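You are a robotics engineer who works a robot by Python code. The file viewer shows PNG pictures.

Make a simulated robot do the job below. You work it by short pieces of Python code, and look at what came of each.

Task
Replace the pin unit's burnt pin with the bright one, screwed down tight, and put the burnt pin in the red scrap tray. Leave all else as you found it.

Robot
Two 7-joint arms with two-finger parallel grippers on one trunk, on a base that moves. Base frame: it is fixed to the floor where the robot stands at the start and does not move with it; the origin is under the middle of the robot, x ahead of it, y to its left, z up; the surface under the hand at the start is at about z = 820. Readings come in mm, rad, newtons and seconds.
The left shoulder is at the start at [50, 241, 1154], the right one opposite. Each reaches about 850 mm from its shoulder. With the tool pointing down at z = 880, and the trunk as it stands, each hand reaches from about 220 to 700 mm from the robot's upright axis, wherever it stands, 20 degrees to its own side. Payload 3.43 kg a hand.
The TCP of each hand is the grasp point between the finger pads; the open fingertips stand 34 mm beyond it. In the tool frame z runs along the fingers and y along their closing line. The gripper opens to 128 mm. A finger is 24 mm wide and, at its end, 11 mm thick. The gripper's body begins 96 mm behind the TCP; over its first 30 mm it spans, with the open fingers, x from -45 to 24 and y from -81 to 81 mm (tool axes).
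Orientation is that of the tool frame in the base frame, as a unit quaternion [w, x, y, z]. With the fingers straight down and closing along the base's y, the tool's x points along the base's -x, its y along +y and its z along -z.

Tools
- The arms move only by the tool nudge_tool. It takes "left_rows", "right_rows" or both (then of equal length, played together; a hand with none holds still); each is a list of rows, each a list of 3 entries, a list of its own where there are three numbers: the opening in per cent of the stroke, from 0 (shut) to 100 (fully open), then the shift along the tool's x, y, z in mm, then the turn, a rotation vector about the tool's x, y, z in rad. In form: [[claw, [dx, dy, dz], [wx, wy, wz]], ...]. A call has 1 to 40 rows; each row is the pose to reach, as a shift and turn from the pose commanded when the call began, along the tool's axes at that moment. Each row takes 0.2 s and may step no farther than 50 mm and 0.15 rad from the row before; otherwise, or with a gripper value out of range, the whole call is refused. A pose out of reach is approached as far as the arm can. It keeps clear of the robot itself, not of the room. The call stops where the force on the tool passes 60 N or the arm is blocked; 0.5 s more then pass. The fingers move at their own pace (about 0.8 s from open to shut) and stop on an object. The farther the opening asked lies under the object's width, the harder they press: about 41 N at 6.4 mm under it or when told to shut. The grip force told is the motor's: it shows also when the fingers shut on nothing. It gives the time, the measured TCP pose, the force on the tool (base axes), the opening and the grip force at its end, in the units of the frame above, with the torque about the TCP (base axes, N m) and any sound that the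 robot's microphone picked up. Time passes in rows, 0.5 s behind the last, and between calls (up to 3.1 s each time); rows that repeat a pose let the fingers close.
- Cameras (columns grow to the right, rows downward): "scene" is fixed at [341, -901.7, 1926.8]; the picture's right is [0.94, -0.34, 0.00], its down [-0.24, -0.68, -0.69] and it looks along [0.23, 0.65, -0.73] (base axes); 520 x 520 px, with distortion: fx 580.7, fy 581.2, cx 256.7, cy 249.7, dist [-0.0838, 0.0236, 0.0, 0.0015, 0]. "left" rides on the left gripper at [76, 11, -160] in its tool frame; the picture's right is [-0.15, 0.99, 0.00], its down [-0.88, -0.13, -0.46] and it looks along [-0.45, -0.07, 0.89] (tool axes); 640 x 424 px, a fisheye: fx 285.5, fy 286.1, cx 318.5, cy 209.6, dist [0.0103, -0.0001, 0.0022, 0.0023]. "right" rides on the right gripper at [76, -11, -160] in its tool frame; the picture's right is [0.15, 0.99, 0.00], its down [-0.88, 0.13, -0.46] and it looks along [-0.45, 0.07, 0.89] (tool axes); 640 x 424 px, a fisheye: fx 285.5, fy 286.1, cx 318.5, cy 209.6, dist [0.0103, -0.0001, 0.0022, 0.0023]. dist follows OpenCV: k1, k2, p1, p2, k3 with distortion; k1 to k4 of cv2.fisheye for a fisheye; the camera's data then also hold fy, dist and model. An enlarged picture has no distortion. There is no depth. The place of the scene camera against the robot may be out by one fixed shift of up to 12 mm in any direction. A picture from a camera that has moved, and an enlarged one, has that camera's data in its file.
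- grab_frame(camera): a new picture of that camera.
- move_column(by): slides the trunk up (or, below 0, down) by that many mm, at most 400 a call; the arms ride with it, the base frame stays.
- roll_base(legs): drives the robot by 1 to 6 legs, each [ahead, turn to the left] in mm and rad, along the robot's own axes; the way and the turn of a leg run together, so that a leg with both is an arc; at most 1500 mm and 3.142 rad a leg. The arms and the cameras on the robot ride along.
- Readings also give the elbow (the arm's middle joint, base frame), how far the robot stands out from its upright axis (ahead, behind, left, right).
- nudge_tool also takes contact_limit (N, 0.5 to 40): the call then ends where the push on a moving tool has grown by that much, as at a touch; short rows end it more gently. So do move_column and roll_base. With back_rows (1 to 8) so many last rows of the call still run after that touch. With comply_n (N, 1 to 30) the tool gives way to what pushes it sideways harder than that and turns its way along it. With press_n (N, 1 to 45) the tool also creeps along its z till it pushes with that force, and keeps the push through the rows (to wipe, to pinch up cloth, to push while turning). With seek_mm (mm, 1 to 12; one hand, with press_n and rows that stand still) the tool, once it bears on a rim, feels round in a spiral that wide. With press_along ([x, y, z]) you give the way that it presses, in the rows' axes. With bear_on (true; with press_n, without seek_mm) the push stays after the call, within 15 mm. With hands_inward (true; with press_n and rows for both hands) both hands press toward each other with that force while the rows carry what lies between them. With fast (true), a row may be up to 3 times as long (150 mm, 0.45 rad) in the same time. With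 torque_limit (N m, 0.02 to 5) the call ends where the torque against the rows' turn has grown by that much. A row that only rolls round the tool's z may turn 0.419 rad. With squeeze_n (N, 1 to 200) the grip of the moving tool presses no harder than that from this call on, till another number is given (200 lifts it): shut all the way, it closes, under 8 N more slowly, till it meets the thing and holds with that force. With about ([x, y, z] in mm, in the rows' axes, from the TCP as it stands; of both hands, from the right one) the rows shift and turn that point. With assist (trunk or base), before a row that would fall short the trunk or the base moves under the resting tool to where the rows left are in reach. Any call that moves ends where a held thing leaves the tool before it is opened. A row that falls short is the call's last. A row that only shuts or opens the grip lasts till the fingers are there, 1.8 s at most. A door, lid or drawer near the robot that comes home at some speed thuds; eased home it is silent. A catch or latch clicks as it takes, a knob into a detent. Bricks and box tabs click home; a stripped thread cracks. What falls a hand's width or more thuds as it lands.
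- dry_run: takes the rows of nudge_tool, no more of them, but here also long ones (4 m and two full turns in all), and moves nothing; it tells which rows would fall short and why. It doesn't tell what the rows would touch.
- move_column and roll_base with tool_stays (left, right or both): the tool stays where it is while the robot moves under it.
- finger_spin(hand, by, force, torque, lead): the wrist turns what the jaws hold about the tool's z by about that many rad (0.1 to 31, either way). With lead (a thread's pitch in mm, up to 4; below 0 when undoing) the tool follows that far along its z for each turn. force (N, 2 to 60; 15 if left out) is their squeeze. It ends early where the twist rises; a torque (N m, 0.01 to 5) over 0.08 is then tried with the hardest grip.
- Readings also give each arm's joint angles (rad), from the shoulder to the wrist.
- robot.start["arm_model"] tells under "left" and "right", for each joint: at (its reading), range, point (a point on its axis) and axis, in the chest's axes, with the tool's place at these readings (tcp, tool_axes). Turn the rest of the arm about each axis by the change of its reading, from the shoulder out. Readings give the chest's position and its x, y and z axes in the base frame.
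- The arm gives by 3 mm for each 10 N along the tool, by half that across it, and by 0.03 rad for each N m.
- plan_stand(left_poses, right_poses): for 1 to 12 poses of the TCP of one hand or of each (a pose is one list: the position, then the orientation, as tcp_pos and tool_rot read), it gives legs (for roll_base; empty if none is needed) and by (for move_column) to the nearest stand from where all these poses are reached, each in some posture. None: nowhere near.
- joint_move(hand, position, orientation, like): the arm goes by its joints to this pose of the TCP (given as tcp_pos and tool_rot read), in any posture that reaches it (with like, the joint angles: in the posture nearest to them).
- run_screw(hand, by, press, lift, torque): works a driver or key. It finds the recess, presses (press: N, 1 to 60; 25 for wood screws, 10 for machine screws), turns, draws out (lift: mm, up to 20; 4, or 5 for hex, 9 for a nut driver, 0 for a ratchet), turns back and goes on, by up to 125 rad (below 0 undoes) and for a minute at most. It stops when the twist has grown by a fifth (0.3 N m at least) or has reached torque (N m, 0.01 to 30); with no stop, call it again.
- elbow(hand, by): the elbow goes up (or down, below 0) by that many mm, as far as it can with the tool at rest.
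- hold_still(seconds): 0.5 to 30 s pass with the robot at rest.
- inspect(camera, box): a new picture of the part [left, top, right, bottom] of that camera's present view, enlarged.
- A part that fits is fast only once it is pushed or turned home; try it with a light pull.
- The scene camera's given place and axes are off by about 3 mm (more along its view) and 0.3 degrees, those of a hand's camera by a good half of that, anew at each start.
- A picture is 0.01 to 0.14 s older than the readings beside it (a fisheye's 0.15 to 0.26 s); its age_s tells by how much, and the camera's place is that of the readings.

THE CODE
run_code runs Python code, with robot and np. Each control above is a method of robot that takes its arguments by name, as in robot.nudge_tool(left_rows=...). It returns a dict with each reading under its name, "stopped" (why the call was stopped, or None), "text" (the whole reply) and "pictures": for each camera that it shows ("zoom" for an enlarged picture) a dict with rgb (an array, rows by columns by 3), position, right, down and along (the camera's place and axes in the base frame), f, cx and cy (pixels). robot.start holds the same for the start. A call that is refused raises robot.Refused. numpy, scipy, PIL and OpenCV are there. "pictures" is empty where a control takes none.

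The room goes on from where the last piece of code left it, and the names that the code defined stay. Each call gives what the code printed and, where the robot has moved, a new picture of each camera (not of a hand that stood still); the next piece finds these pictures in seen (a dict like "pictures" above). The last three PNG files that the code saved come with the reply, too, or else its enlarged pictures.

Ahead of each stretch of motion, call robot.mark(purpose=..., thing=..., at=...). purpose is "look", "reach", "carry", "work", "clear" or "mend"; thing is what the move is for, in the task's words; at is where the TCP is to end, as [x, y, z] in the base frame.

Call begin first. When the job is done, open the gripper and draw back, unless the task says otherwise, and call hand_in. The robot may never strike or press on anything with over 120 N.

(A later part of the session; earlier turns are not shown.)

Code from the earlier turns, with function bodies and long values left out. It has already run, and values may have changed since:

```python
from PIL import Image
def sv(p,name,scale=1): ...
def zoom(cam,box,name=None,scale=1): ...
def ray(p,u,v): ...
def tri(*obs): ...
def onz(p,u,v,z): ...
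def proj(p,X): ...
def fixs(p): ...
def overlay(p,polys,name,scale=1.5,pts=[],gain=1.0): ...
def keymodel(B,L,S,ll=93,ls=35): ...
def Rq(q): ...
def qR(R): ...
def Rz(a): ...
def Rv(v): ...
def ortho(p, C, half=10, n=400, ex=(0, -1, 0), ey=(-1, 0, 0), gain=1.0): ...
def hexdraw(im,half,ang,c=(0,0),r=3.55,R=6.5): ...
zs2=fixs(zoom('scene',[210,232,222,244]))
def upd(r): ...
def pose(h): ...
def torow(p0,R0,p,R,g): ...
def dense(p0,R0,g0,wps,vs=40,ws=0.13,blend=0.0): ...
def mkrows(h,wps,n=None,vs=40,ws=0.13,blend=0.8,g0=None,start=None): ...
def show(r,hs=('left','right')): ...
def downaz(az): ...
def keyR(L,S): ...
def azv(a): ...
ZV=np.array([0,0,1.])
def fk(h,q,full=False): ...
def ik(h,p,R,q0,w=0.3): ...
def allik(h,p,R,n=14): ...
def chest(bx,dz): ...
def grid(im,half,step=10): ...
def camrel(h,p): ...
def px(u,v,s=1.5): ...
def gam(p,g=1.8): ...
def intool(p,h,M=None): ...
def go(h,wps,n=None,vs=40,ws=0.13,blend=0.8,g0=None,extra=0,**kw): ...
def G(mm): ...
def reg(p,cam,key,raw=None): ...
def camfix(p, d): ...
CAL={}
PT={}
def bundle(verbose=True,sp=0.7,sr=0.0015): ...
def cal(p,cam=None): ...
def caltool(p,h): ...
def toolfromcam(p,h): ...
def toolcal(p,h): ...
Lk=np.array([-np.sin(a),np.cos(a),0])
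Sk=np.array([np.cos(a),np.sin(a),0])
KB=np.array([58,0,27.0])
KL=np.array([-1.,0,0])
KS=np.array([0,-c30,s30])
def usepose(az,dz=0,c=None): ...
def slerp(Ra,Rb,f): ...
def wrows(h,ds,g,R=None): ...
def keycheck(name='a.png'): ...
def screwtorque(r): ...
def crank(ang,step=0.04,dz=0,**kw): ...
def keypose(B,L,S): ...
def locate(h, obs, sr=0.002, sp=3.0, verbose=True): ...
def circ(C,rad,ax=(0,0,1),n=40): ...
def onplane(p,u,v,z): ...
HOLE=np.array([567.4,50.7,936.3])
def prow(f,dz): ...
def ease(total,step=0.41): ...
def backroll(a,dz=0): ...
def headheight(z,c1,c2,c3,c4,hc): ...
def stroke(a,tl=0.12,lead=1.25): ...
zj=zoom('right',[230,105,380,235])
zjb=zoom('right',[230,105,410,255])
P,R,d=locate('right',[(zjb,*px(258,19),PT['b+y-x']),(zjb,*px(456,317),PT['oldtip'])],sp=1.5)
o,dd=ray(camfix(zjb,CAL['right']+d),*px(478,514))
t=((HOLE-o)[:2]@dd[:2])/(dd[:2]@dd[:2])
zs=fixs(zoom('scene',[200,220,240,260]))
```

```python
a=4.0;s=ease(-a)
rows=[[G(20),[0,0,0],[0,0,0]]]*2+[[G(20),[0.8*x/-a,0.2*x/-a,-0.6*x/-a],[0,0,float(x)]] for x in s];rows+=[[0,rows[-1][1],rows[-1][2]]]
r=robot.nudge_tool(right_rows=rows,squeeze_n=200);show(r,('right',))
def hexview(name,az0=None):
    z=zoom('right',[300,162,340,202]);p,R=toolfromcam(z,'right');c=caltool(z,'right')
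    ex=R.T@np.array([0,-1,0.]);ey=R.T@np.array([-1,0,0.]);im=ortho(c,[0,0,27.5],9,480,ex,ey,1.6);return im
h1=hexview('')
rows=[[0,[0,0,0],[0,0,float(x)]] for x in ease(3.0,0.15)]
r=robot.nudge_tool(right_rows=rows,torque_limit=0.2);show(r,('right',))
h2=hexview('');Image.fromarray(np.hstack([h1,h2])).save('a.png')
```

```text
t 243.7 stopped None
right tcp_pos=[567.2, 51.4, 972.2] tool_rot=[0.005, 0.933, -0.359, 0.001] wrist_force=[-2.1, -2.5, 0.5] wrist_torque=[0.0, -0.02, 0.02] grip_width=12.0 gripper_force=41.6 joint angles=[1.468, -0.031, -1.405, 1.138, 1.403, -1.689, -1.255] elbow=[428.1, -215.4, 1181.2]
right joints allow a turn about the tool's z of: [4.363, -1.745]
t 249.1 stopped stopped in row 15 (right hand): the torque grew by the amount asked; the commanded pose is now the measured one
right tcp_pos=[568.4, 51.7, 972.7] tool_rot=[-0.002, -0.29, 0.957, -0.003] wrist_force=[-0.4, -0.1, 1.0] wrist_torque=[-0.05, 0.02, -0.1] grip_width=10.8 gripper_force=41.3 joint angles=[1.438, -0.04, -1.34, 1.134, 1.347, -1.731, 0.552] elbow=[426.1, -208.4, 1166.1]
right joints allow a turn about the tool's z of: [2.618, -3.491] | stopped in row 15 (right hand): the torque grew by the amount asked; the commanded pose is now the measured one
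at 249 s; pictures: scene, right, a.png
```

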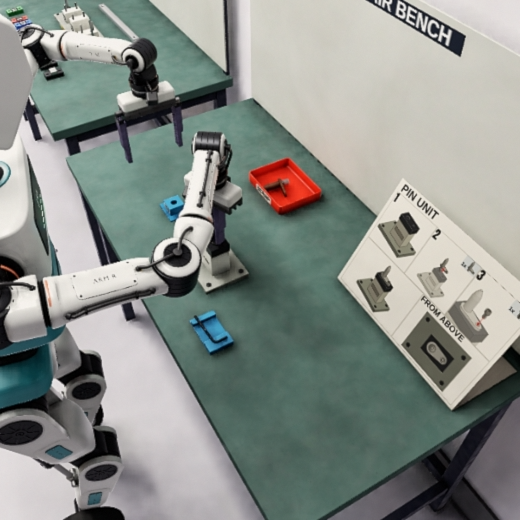

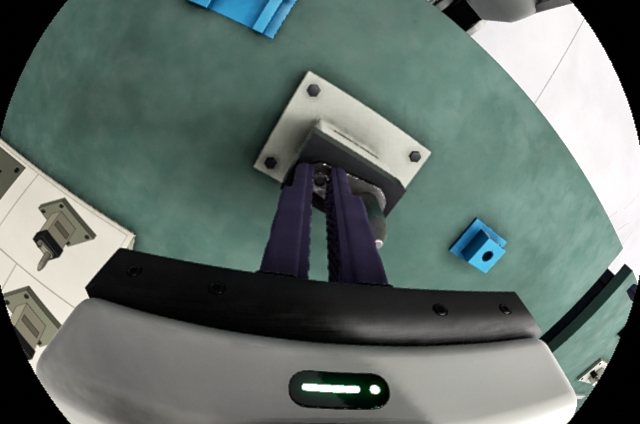

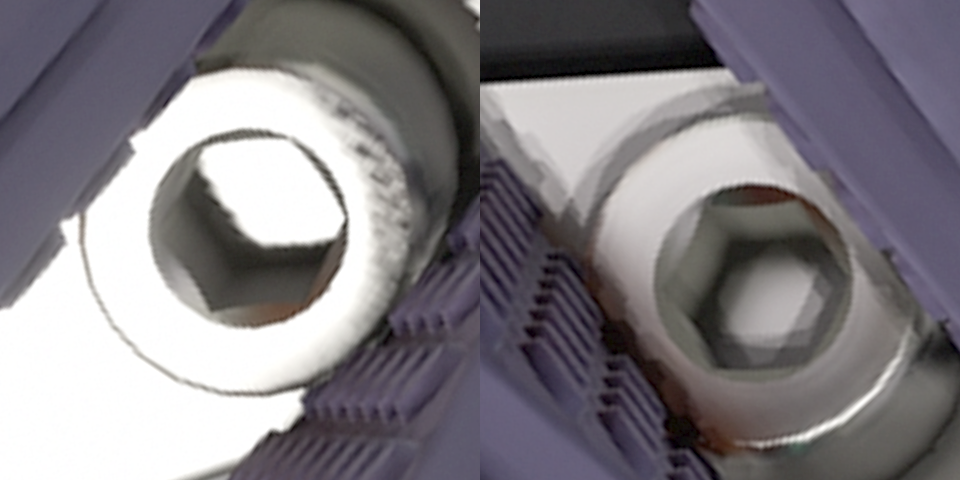

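```python
p0,R0=pose('right');Bk=np.array([493.3,-162.2,837.4]);Pk,Rk=keypose(Bk,Lk,Sk);P1=Pk-Rk[:,2]*25
wps=[(p0+[0,0,20],R0,G(20)),(p0+[-18,-50,28],slerp(R0,Rk,0.25),G(20)),(P1+[22,15,60],slerp(R0,Rk,0.85),G(14)),(P1,Rk,G(14))]
rows=[[G(20),[0,0,0],[0,0,0]]]*3+mkrows('right',wps,vs=25,blend=0.5);d=robot.dry_run(right_rows=rows)['text'];print(len(rows),d)
for g,dd,w in rows:
    P=p0+R0@dd;R=R0@Rv(w);print((P+R@[0,0,34]).round(),end=' ')
if d.startswith('every'):
    robot.mark(purpose='reach',thing='hex key',at=Pk.round().tolist())
    r=robot.nudge_tool(right_rows=rows+[rows[-1]]*2);show(r,('right',))
    zk11=zoom('right',[255,50,385,220]);Image.fromarray(gam(zk11,1.5)).resize((960,960),Image.LANCZOS).save('a.png')
    zs=fixs(zoom('scene',[182,205,242,265],'b.png'))
```

```text
18 every row is in reach
[568.  51. 939.] [568.  51. 939.] [568.  51. 939.] [568.  51. 943.] [567.  48. 954.] [564.  33. 961.] [558.  14. 964.] [552.  -4. 963.] [542. -20. 956.] [532. -35. 947.] [522. -50. 938.] [512. -65. 929.] [501. -80. 921.] [491. -93. 910.] [ 483. -100.  891.] [ 476. -104.  870.] [ 472. -107.  857.] [ 470. -108.  853.] t 253.6 stopped None
right tcp_pos=[455.2, -113.3, 884.1] tool_rot=[-0.206, 0.764, -0.591, 0.158] wrist_force=[0.1, -0.4, 0.7] wrist_torque=[0.0, -0.05, 0.0] grip_width=14.4 gripper_force=0.1 joint angles=[1.272, 0.761, -1.763, 2.367, 0.607, -1.382, -0.091] elbow=[345.1, -440.9, 1130.1]
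right joints allow a turn about the tool's z of: [4.363, -3.665]
at 254 s; pictures: scene, right, a.png, b.png
```

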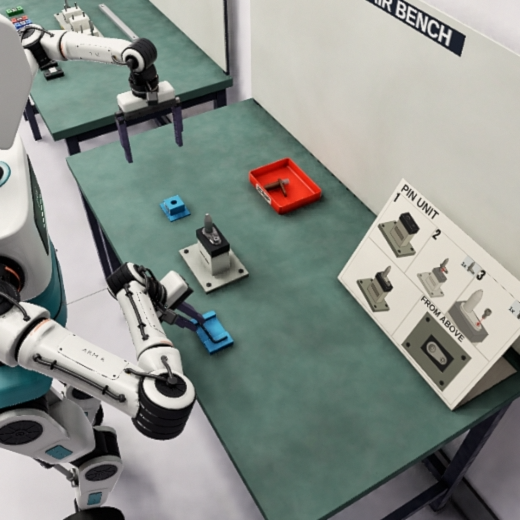

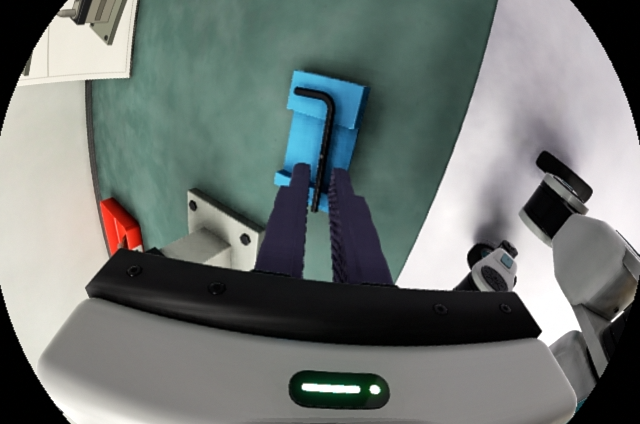

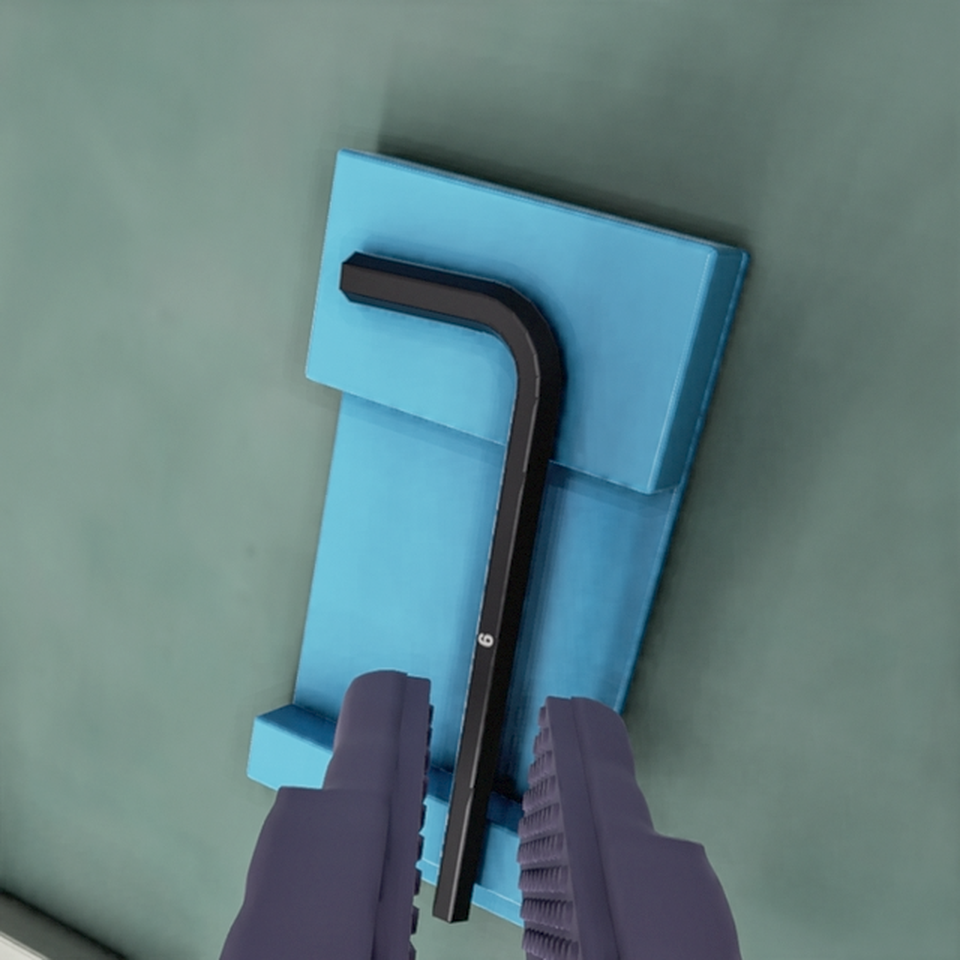

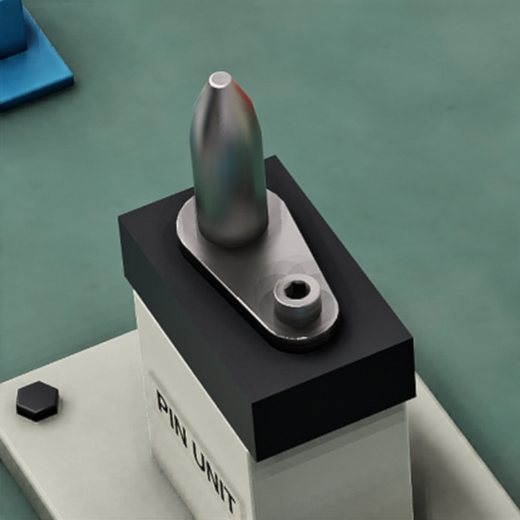

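```python
P,R,d=locate('right',[(zk11,*px(339,150),PT['A']),(zk11,*px(712,250),PT['B']),(zk11,*px(646,491),PT['C']),(zk11,*px(305,377),PT['D'])])
q=camfix(zk11,CAL['right']+d);zt=PT['A'][2]+6.2
e1=(onz(q,*px(341,263),zt)+onz(q,*px(340,288),zt))/2;e2=(onz(q,*px(434,917),zt)+onz(q,*px(453,922),zt))/2;six=onz(q,*px(486,640),zt);print(e1,e2,six)
Lk2=(e2-six)/np.linalg.norm(e2-six);print('az',np.degrees(np.arctan2(Lk2[1],Lk2[0])))
dv=e2-e1;azk=np.arctan2(dv[1],dv[0])-np.arctan2(32.5,91.5);Lk2=azv(np.degrees(azk));Sk2=azv(np.degrees(azk)-90);print(np.degrees(azk),np.linalg.norm(dv),np.hypot(32.5,91.5))
Bk2=((e1-Sk2*32.5)+(e2-Lk2*91.5))/2-[0,0,3];print(Bk2)
Pk2,Rk2=keypose(Bk2,Lk2,Sk2);row=torow(P,R,Pk2,Rk2,G(10));print(row)
rows=[[G(10),[row[1][0]*min(1,2*f),(row[1][1]-0.3)*min(1,2*f),row[1][2]*f],[x*min(1,2*f) for x in row[2]]] for f in [0.2,0.4,0.6,0.76,0.88,0.96,1.0]]
r=robot.nudge_tool(right_rows=rows,contact_limit=4);show(r,('right',))
r=robot.nudge_tool(right_rows=[[0,[0,0,0],[0,0,0]]]);show(r,('right',))
zk12=zoom('right',[270,70,380,220]);overlay(caltool(zk12,'right'),keymodel(KB,KL,KS,91.5,32.5),'a.png',gain=1.5)
zs2b=fixs(zoom('scene',[210,232,222,244]))
Image.fromarray(np.hstack([ortho(cal(zs2),PT['screw']),ortho(cal(zs2b,'scene'),PT['screw'])])).save('b.png')
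```

```text
located [ 454.8  -112.76  884.75] read [ 455.2 -113.3  884.1] res [-0.4  0.2  0.3  0.1 -0.2  0.5  0.1 -0.9] d [-1.5447e+00  1.5003e+00 -1.1945e+00  2.0000e-04 -3.0000e-04  3.0000e-04]
[ 525.7  -154.35  840.2 ] [471.45 -72.7  840.2 ] [ 483.4 -118.7  840.2]
az 104.56254866006626
104.04631670665047 98.02951086280092 97.10046343864688
[ 493.9146854  -161.85104337  837.2       ]
[7.8125, [-0.7214213308668456, 1.227215704627233, 27.204029890367497], [-5.9687288281629e-05, 0.00617761166017187, 0.0056837705944548025]]
t 255.6 stopped stopped in row 7 (right hand): the force on the tool changed by as much as was asked; the commanded pose now lies on the row's line, as far along as the tool got
right tcp_pos=[466.5, -109.6, 861.1] tool_rot=[-0.205, 0.761, -0.594, 0.16] wrist_force=[-0.1, 0.2, -0.5] wrist_torque=[0.0, 0.0, -0.04] grip_width=10.5 gripper_force=0.2 joint angles=[1.23, 0.735, -1.78, 2.29, 0.56, -1.344, -0.094] elbow=[348.6, -435.5, 1119.3]
right joints allow a turn about the tool's z of: [4.363, -3.665] | stopped in row 7 (right hand): the force on the tool changed by as much as was asked; the commanded pose now lies on the row's line, as far along as the tool got
t 256.4 stopped None
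right tcp_pos=[466.7, -109.5, 861.4] tool_rot=[-0.205, 0.761, -0.594, 0.16] wrist_force=[0.3, 0.3, 0.8] wrist_torque=[-0.09, -0.03, 0.01] grip_width=5.1 gripper_force=40.7 joint angles=[1.23, 0.733, -1.78, 2.29, 0.56, -1.346, -0.094] elbow=[348.0, -435.6, 1120.7]
right joints allow a turn about the tool's z of: [4.363, -3.665]
at 256 s; pictures: scene, right, a.png, b.png
```

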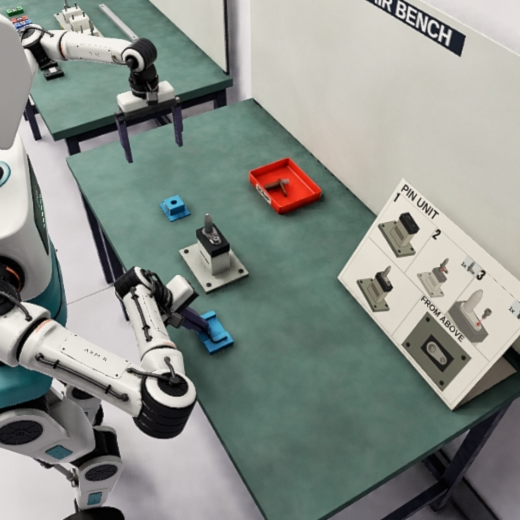

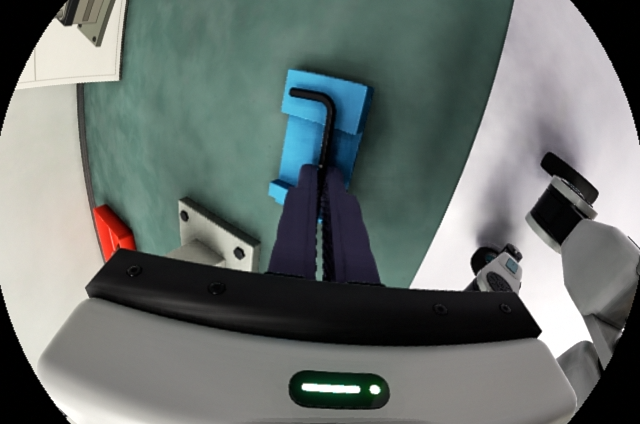

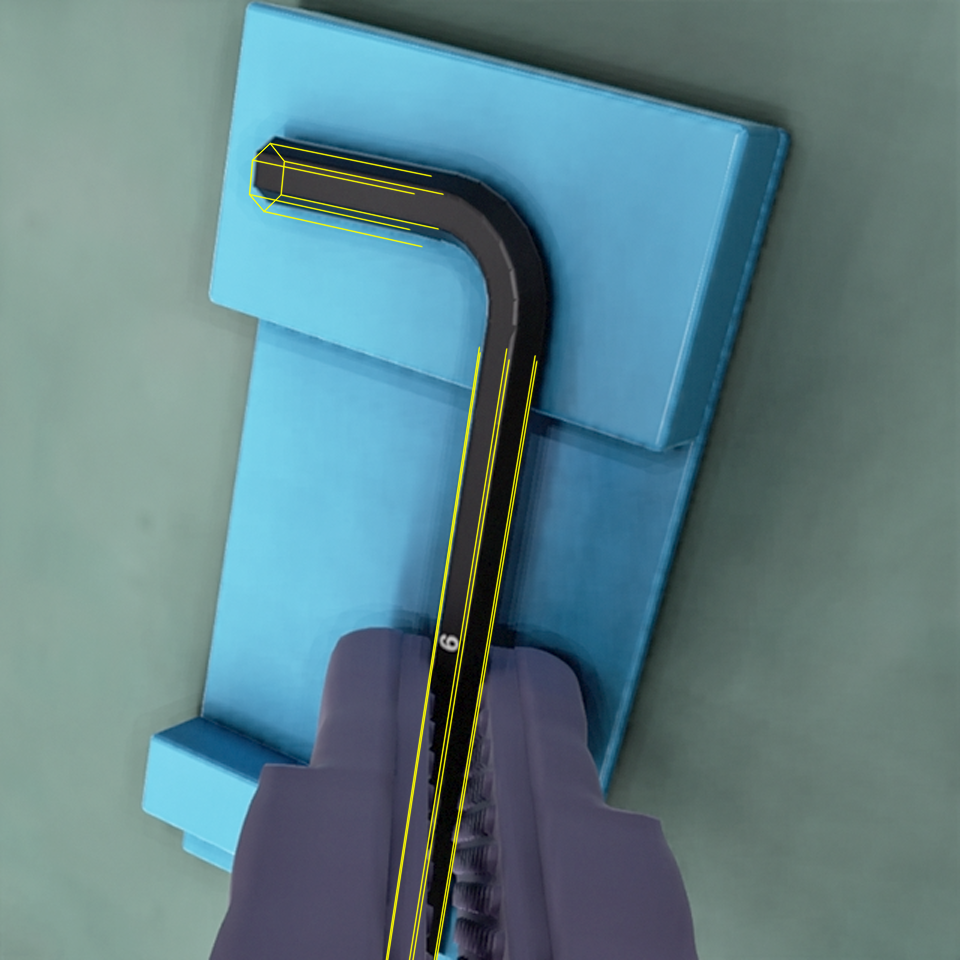

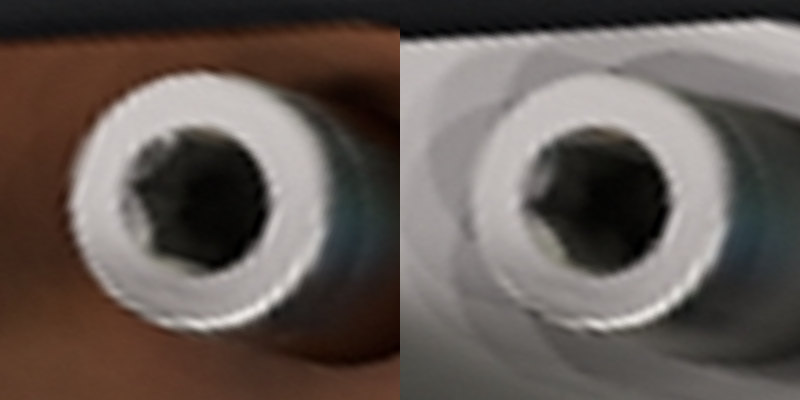

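```python
KB=np.array([58.6,0.1,27.0]);SCREW=np.array([567.4,50.7,944.3])
p0,R0=pose('right');Pu,Ru=usepose(-30,9)
wps=[(p0+[3,0,35],R0,0),(p0+[45,22,110],slerp(R0,Ru,0.25),0),(Pu+[-15,-25,35],slerp(R0,Ru,0.75),0),(Pu+[0,0,14],Ru,0),(Pu,Ru,0)]
rows=mkrows('right',wps,vs=25,ws=0.135,blend=1.0);d=robot.dry_run(right_rows=rows+[torow(p0,R0,*usepose(a,-4.5),0) for a in [-30,-50,-75]])['text'];print(len(rows),d)
for g,dd,w in rows[::2]:
    P=p0+R0@dd;R=R0@Rv(w);print((P+R@(KB+KS*32.5)).round(),end=' ')
if d.startswith('every'):
    robot.mark(purpose='carry',thing='hex key',at=Pu.round().tolist())
    r=robot.nudge_tool(right_rows=rows+[rows[-1]]*2);show(r,('right',))
    za2=zoom('right',[255,55,345,145]);overlay(caltool(za2,'right'),keymodel(KB,KL,KS,91.5,32.5),'a.png',gain=1.5)
    zb2=zoom('right',[205,0,385,150]);Image.fromarray(gam(zb2,1.5)).resize((960,960),Image.LANCZOS).save('b.png')
```

```text
24 every row is in reach
[ 526. -155.  842.] [ 530. -154.  871.] [ 534. -150.  893.] [ 537. -140.  910.] [ 538. -124.  919.] [ 539. -102.  925.] [542. -76. 934.] [547. -48. 946.] [553. -19. 960.] [557.   9. 964.] [562.  35. 964.] [567.  49. 955.] t 261.8 stopped None
right tcp_pos=[605.1, 0.6, 997.6] tool_rot=[0.13, 0.223, 0.837, 0.482] wrist_force=[0.4, 0.6, 0.2] wrist_torque=[-0.02, 0.01, 0.0] grip_width=5.1 gripper_force=40.3 joint angles=[0.986, 0.677, -1.114, 1.855, 1.173, -0.703, 1.552] elbow=[336.9, -419.8, 1071.5]
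right joints allow a turn about the tool's z of: [2.094, -6.283]
at 262 s; pictures: scene, right, a.png, b.png
```

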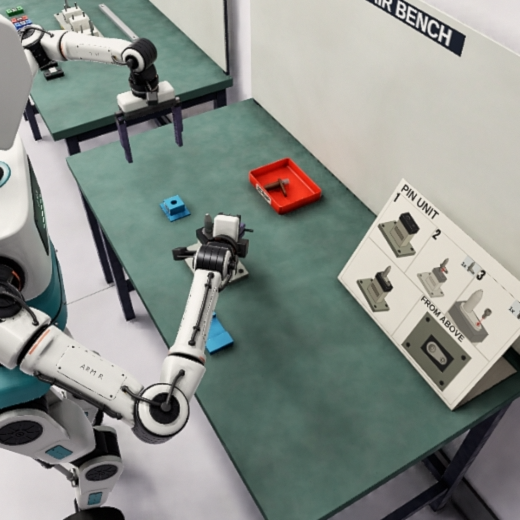

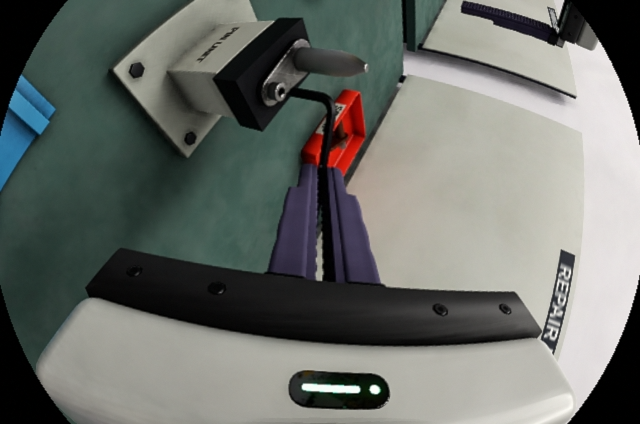

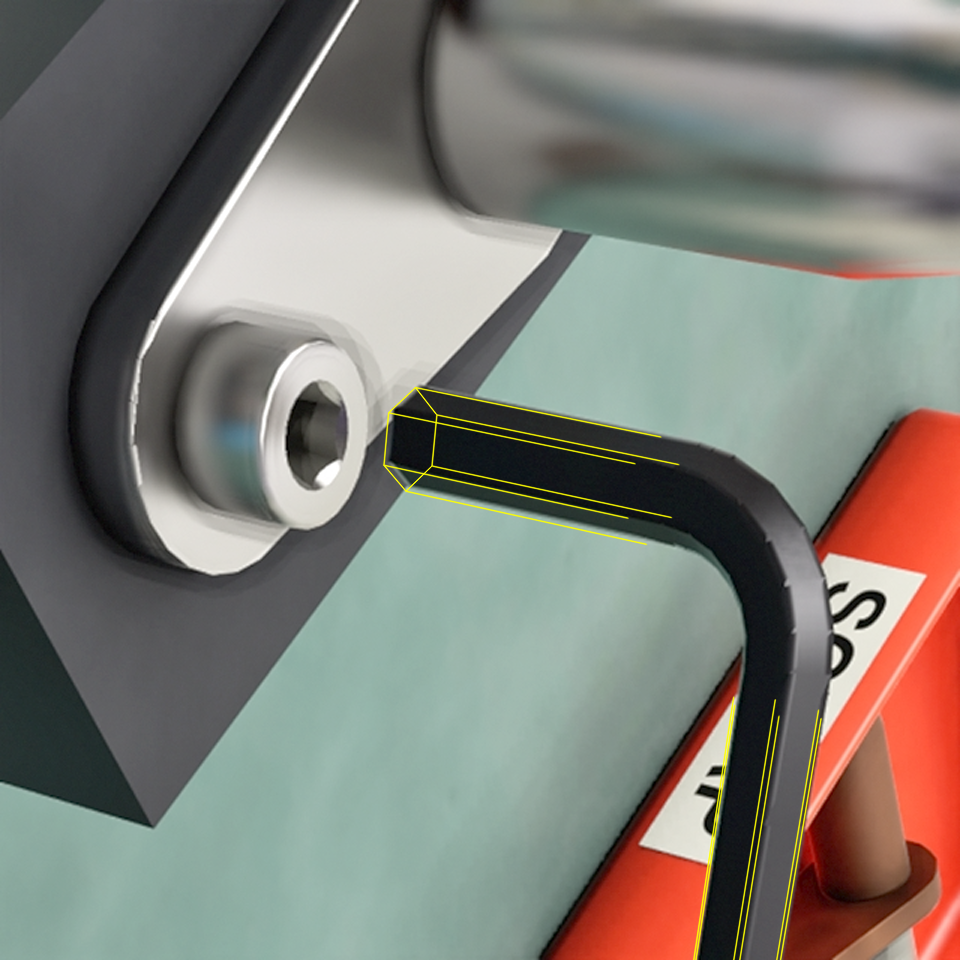

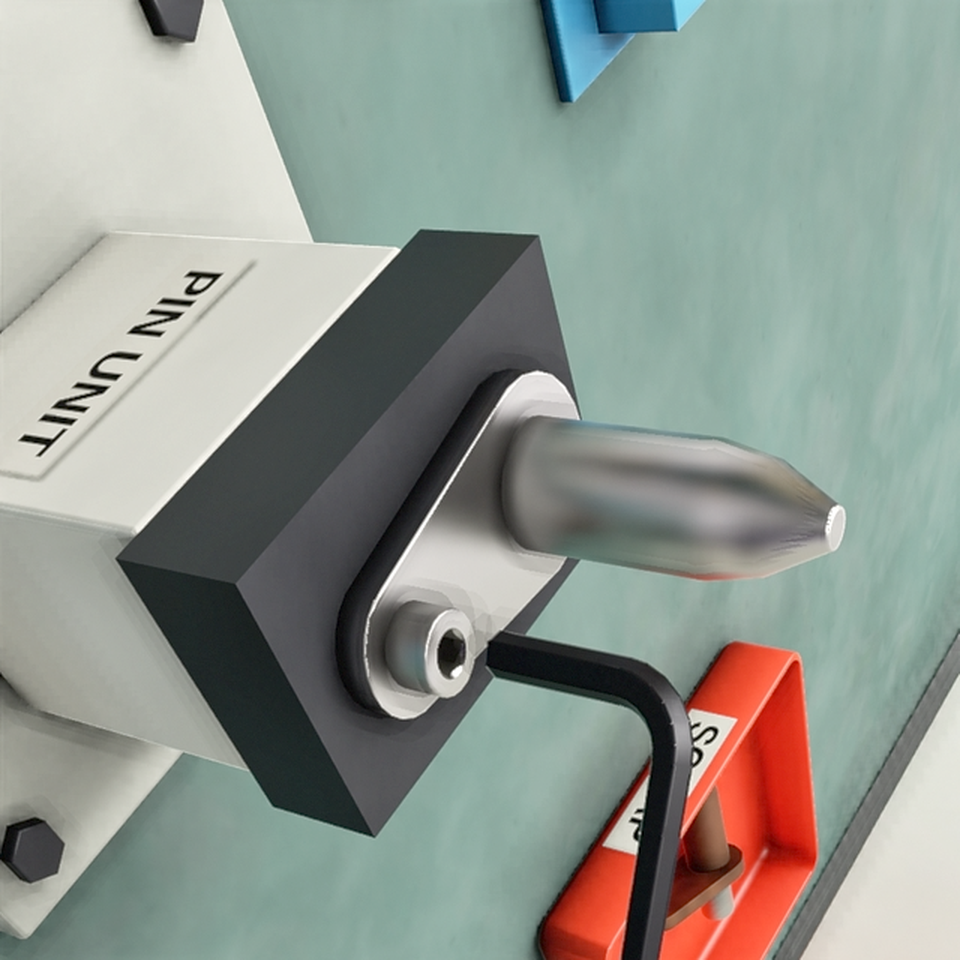

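```python
KB=np.array([58.5,0.15,27.0])
P,R,d=locate('right',[(zb2,*px(539,234),PT['b+y-x']),(zb2,*px(237,584),PT['b-y-x']),(za2,*px(154,828),PT['b-y+x']),(za2,*px(316,435),PT['screw']),(zb2,*px(837,528),PT['oldtip'])],sp=2)
tip=P+R@(KB+KS*32.5);print('screw-tip',PT['screw']-tip,'S',R@KS,'L az',np.degrees(np.arctan2(*(R@KL)[1::-1])))
zc=zoom('right',[258,72,298,112]);im=ortho(camfix(zc,CAL['right']+d),PT['screw'],8,640)
Image.fromarray(np.hstack([im,hexdraw(im,8,np.radians(30))])).save('a.png')
```

```text
located [606.2    2.69 997.67] read [6.051e+02 6.000e-01 9.976e+02] res [-0.6  1.2 -1.4 -0.2  0.  -0.3  1.   0.1  0.2 -0.6] d [ 8.8690e-01 -8.4750e-01  1.2065e+00 -6.0000e-04  5.0000e-04 -5.0000e-04]
screw-tip [ 0.10877127 -1.46465617 -7.38335617] S [ 0.00120404 -0.00143881 -0.99999824] L az -29.878151361249007
at 262 s; pictures: a.png
```

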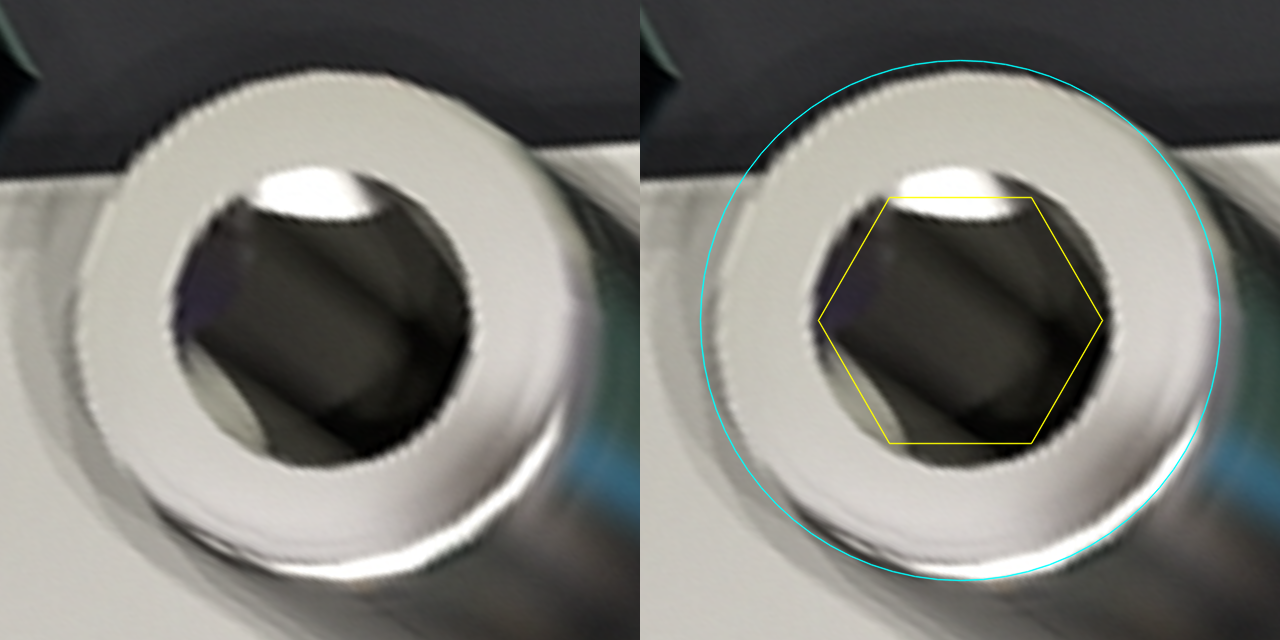

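```python
robot.mark(purpose='work',thing='screw of the bright pin',at=usepose(-45,-4.5)[0].round().tolist())
TT=KB+KS*32.5;E=P+R@TT;Et=np.array([PT['screw'][0],PT['screw'][1],E[2]])
def prow(f,dz):
    Rn=Rz(np.radians(1.8)*f)@R;En=E+(Et-E)*f-ZV*dz
    return torow(P,R,En-Rn@TT,Rn,0)
rows=[prow(0.6,1.2),prow(1,2.8),prow(1,4.2),prow(1,5.5)]+[prow(1,z) for z in np.arange(6.5,13.6,1.0)]
r=robot.nudge_tool(right_rows=rows,contact_limit=4);show(r,('right',));screwtorque(r)
zd=keycheck()
```

```text
t 264.4 stopped None
right tcp_pos=[607.5, 0.8, 986.2] tool_rot=[0.123, 0.21, 0.841, 0.484] wrist_force=[-0.2, 0.2, 0.4] wrist_torque=[0.03, 0.02, -0.02] grip_width=5.1 gripper_force=40.7 joint angles=[0.974, 0.674, -1.124, 1.813, 1.239, -0.674, 1.45] elbow=[334.9, -417.7, 1070.4]
right joints allow a turn about the tool's z of: [2.269, -6.283]
moment about tip [ 0.   -0.01 -0.02] force in tool [ 0.3  0.4 -0.1] L az -28.2
at 264 s; pictures: scene, right, a.png
```

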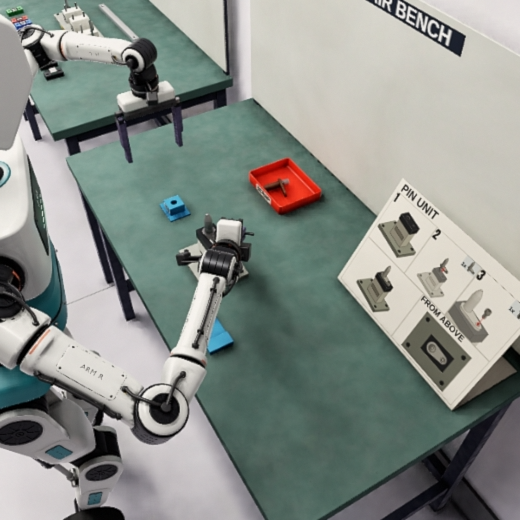

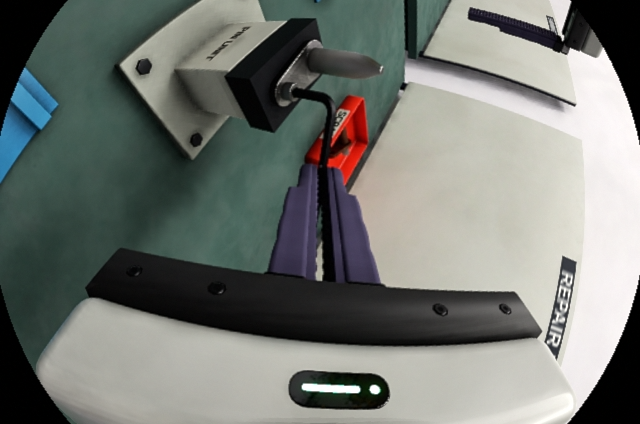

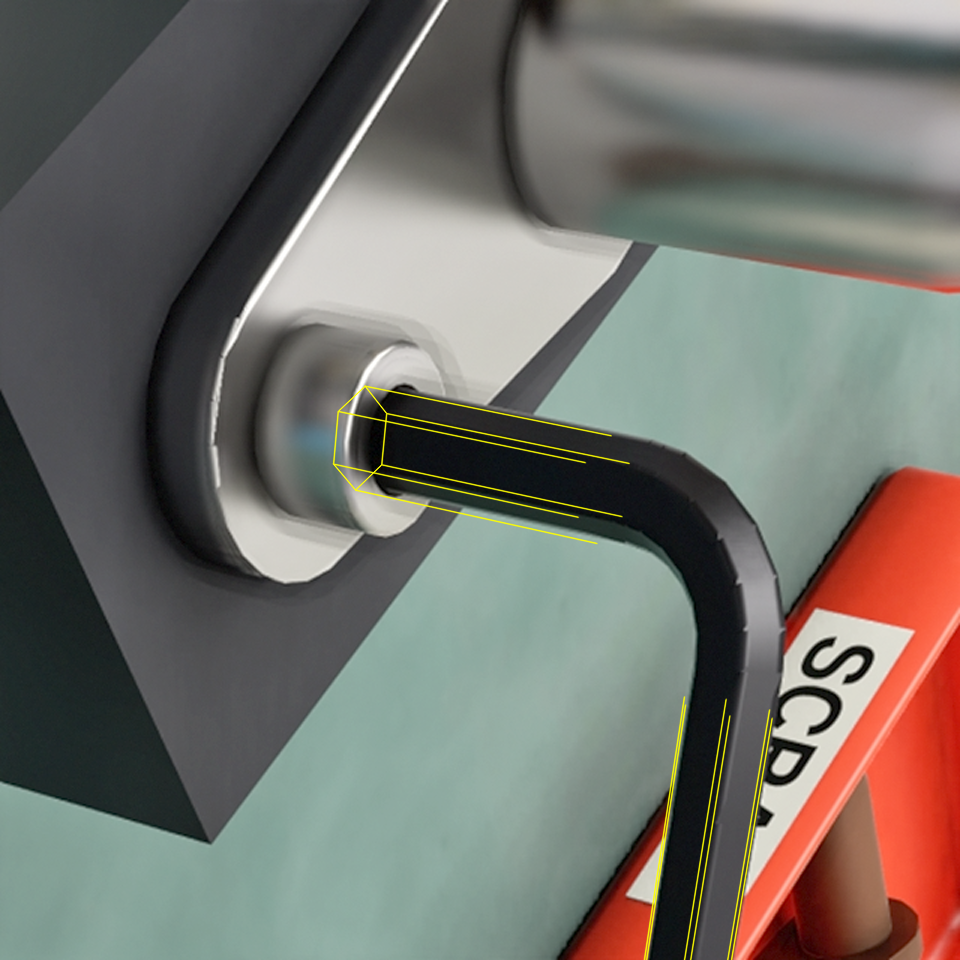

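```python
r=crank(-0.6,0.025,dz=-2.2,contact_limit=10)
zd=keycheck()
```

```text
t 269.7 stopped None
right tcp_pos=[574.1, -12.5, 984.5] tool_rot=[0.263, 0.442, 0.741, 0.432] wrist_force=[3.3, 3.0, 4.0] wrist_torque=[-0.08, -0.29, 0.24] grip_width=5.1 gripper_force=40.9 joint angles=[0.691, 0.508, -1.028, 2.173, 0.171, -1.213, 2.375] elbow=[307.5, -378.2, 995.7]
right joints allow a turn about the tool's z of: [1.396, -6.283]
moment about tip [-0.47 -0.16  0.47] force in tool [1.1 5.6 1.8] L az -61.9
at 270 s; pictures: scene, right, a.png
```

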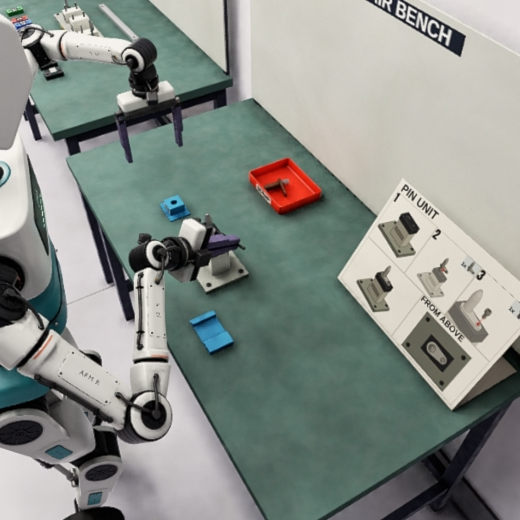

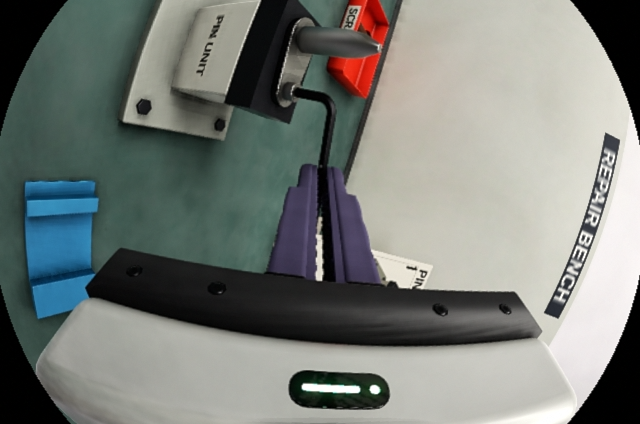

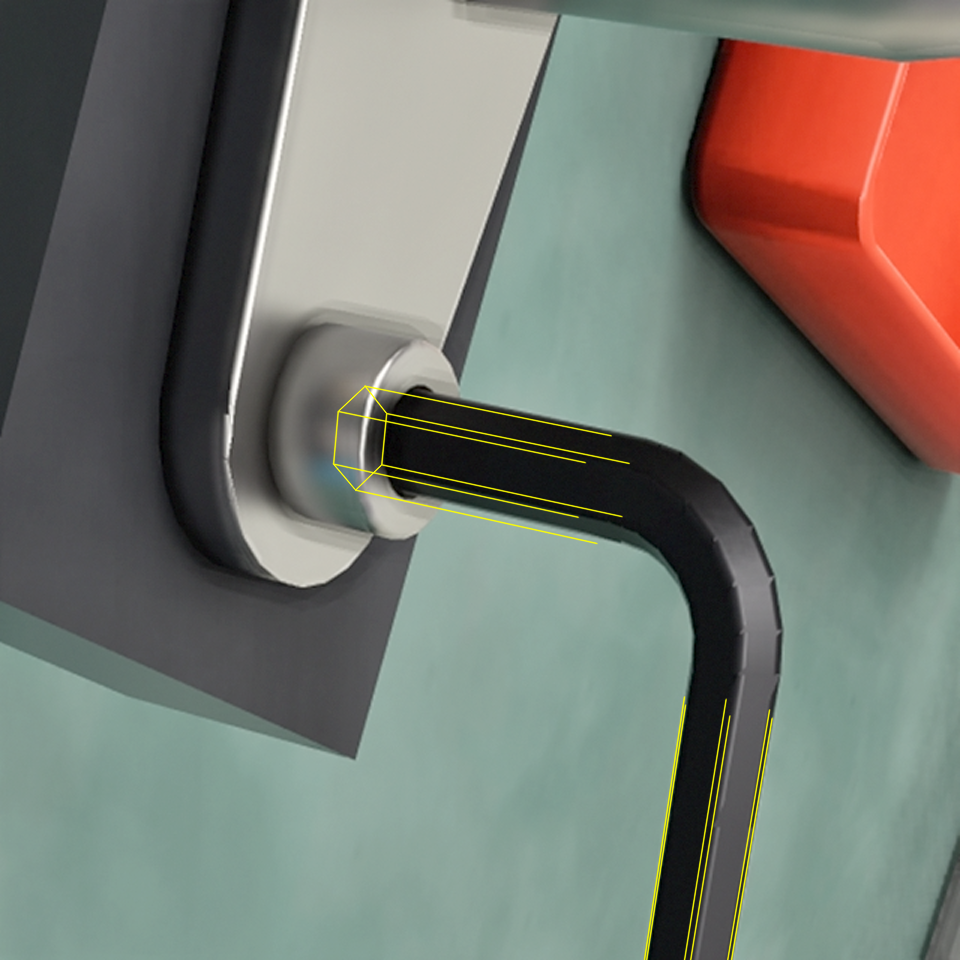

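```python
p0,R0=pose('right')
for a in [-72,-82,-92,-102]:
    Rn=Rz(np.radians(a+61.9))@R0;E=p0+R0@TT
    print(a,robot.dry_run(right_rows=[torow(p0,R0,E-Rn@TT,Rn,0)])['text'][:150])
r=crank(-0.12,0.02,contact_limit=12)
zd=keycheck()
```

```text
-72 every row is in reach
-82 every row is in reach
-92 every row is in reach
-102 every row is in reach
t 271.2 stopped None
right tcp_pos=[567.3, -13.2, 984.5] tool_rot=[0.286, 0.485, 0.716, 0.413] wrist_force=[3.1, 2.5, 3.0] wrist_torque=[-0.24, -0.31, 0.23] grip_width=5.1 gripper_force=40.8 joint angles=[0.665, 0.428, -1.047, 2.189, 0.04, -1.365, 2.449] elbow=[306.0, -356.3, 981.4]
right joints allow a turn about the tool's z of: [1.222, -6.283]
moment about tip [-0.54 -0.16  0.42] force in tool [1.2 4.5 1.8] L az -68.5
at 271 s; pictures: scene, right, a.png
```

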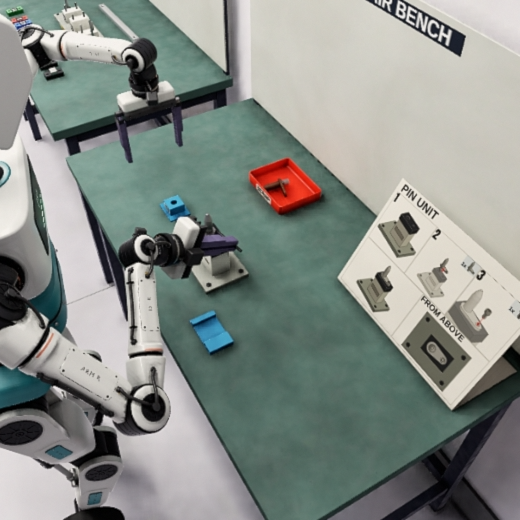

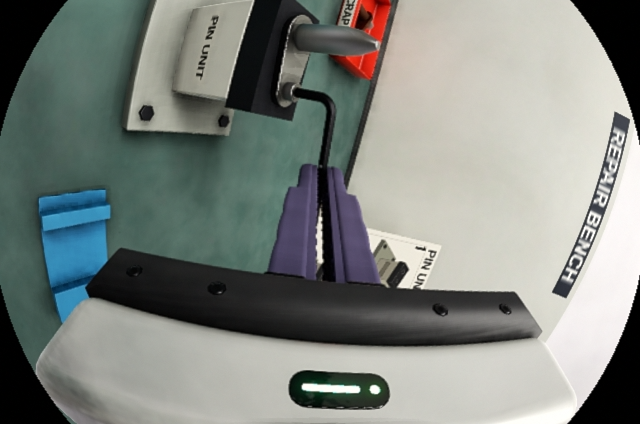

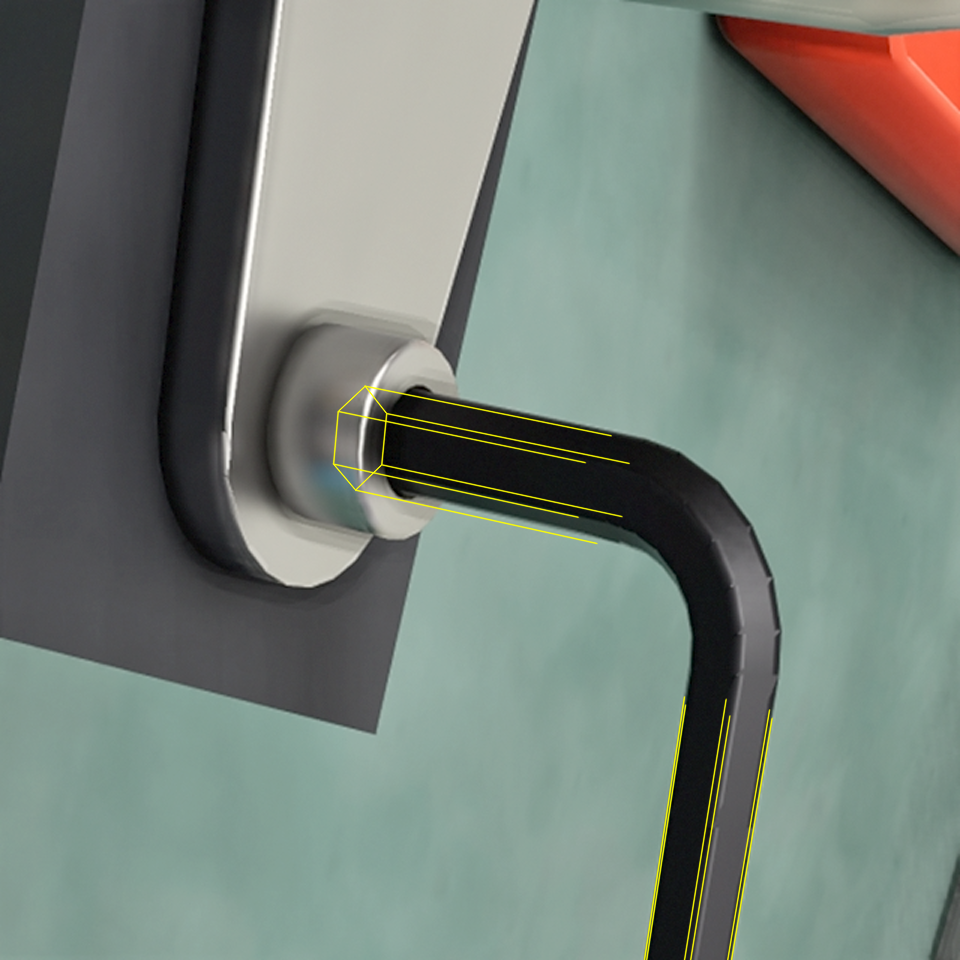

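```python
def crank(ang,step=0.04,dz=0,hold=4,**kw):
    p,R=pose('right');ax=R.T@ZV;n=max(1,int(np.ceil(abs(ang)/step)))
    rows=[[0,[float(x) for x in ax*dz*min(1,(i+1)/2)],[float(x) for x in ax*ang*(i+1)/n]] for i in range(n)]
    r=robot.nudge_tool(right_rows=rows+[rows[-1]]*hold,about=[float(x) for x in KB+KS*30.5],**kw);show(r,('right',));screwtorque(r);return r
r=crank(-0.28,0.025,contact_limit=12)
print(r['text'])
zd=keycheck()
```

```text
t 274.6 stopped None
right tcp_pos=[549.8, -10.2, 984.5] tool_rot=[0.344, 0.58, 0.64, 0.368] wrist_force=[4.7, 2.8, 3.7] wrist_torque=[-0.19, -0.26, 0.29] grip_width=5.1 gripper_force=41.1 joint angles=[0.623, 0.22, -1.126, 2.145, -0.267, -1.688, 2.581] elbow=[305.0, -288.3, 959.9]
right joints allow a turn about the tool's z of: [0.698, -5.585]
moment about tip [-0.54  0.03  0.52] force in tool [2.3 5.7 2.5] L az -84.8
time_s: 274.6
left_tcp_pos: [489.3, 320.4, 1061.1]
left_tool_rot: [0.0, 0.766, -0.642, -0.001]
left_wrist_force: [1.0, 0.2, 0.4]
left_mean force: [0.1, 0.04, 0.06]
left_wrist_torque: [0.02, -0.02, -0.01]
left_grip_width: 125.5
left_gripper_force: 0.1
left_joint angles: [2.04, 1.115, -1.847, 1.899, -1.332, 1.651, -0.634]
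left_elbow: [260.6, 509.7, 1269.2]
right_tcp_pos: [549.8, -10.2, 984.5]
right_tool_rot: [0.344, 0.58, 0.64, 0.368]
right_wrist_force: [4.7, 2.8, 3.7]
right_mean force: [4.77, 2.96, 4.76]
right_wrist_torque: [-0.19, -0.26, 0.29]
right_grip_width: 5.1
right_gripper_force: 41.1
right_joint angles: [0.623, 0.22, -1.126, 2.145, -0.267, -1.688, 2.581]
right_elbow: [305.0, -288.3, 959.9]
right joints allow a turn about the tool's z of: [0.698, -5.585]
trunk travel left (down, up): [-376.0, 26.0]
robot x, y, heading: [69.7, 2.4, 0.003]
stands out: [517.0, 280.0, 578.0, 359.0]
chest position: [70.9, 0.1, 1203.5]
chest axes: [[1.0, 0.0, -0.0001], [0.0, 1.0, -0.0004], [0.0001, 0.0004, 1.0]]
at 275 s; pictures: scene, right, a.png
```

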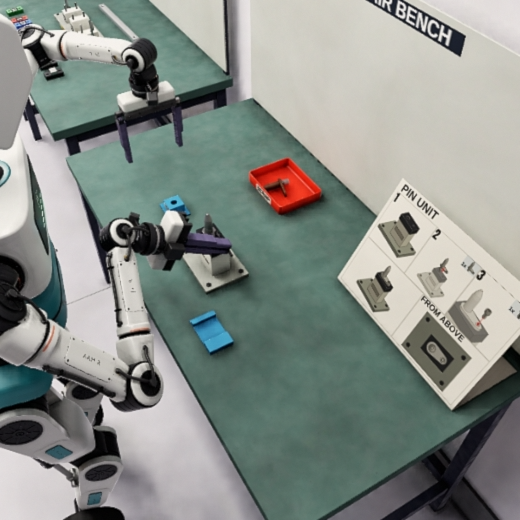

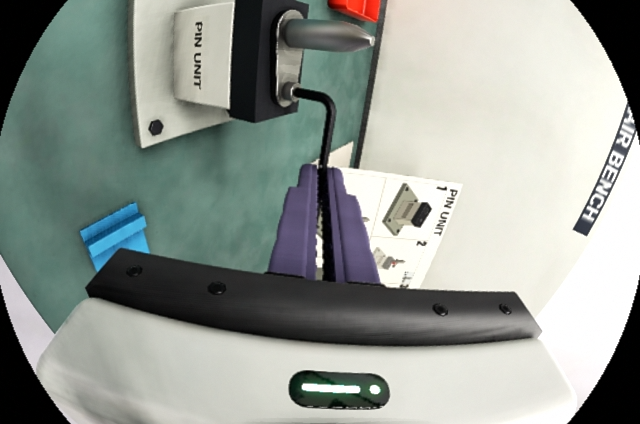

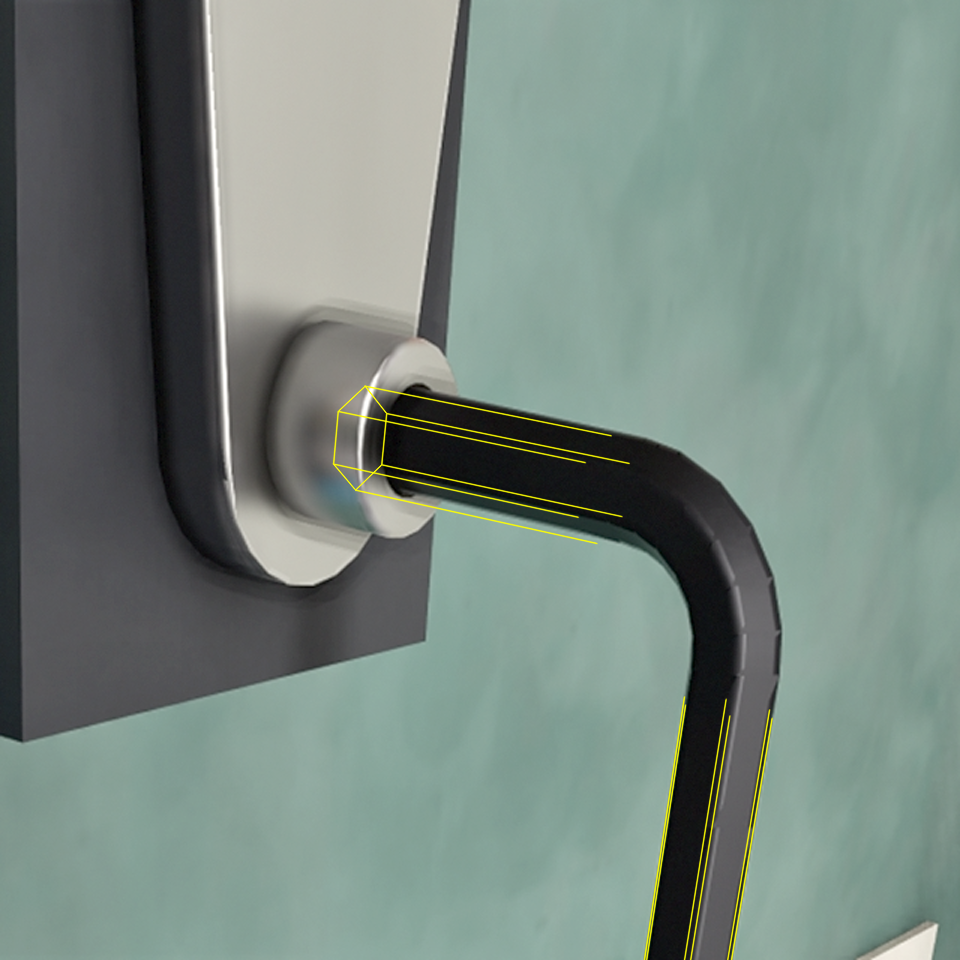

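```python
r=crank(-0.27,0.025,contact_limit=12)
print(r['right_mean force'])
zd=keycheck()
zs3=fixs(zoom('scene',[210,232,222,244]))
Image.fromarray(np.hstack([ortho(cal(zs2),PT['screw']),ortho(cal(zs2b,'scene'),PT['screw']),ortho(cal(zs3,'scene'),PT['screw'])])).save('b.png')
```

```text
t 277.8 stopped None
right tcp_pos=[535.2, -3.4, 984.4] tool_rot=[0.391, 0.659, 0.559, 0.317] wrist_force=[6.3, 1.8, 3.6] wrist_torque=[-0.13, -0.14, 0.3] grip_width=5.1 gripper_force=41.0 joint angles=[0.382, -0.108, -1.012, 2.0, -0.724, -1.782, 2.435] elbow=[243.5, -190.2, 922.1]
right joints allow a turn about the tool's z of: [0.175, -5.76]
moment about tip [-0.4   0.28  0.57] force in tool [2.8 6.1 3.3] L az -100.0
[7.34, 1.99, 3.11]
at 278 s; pictures: scene, right, a.png, b.png
```

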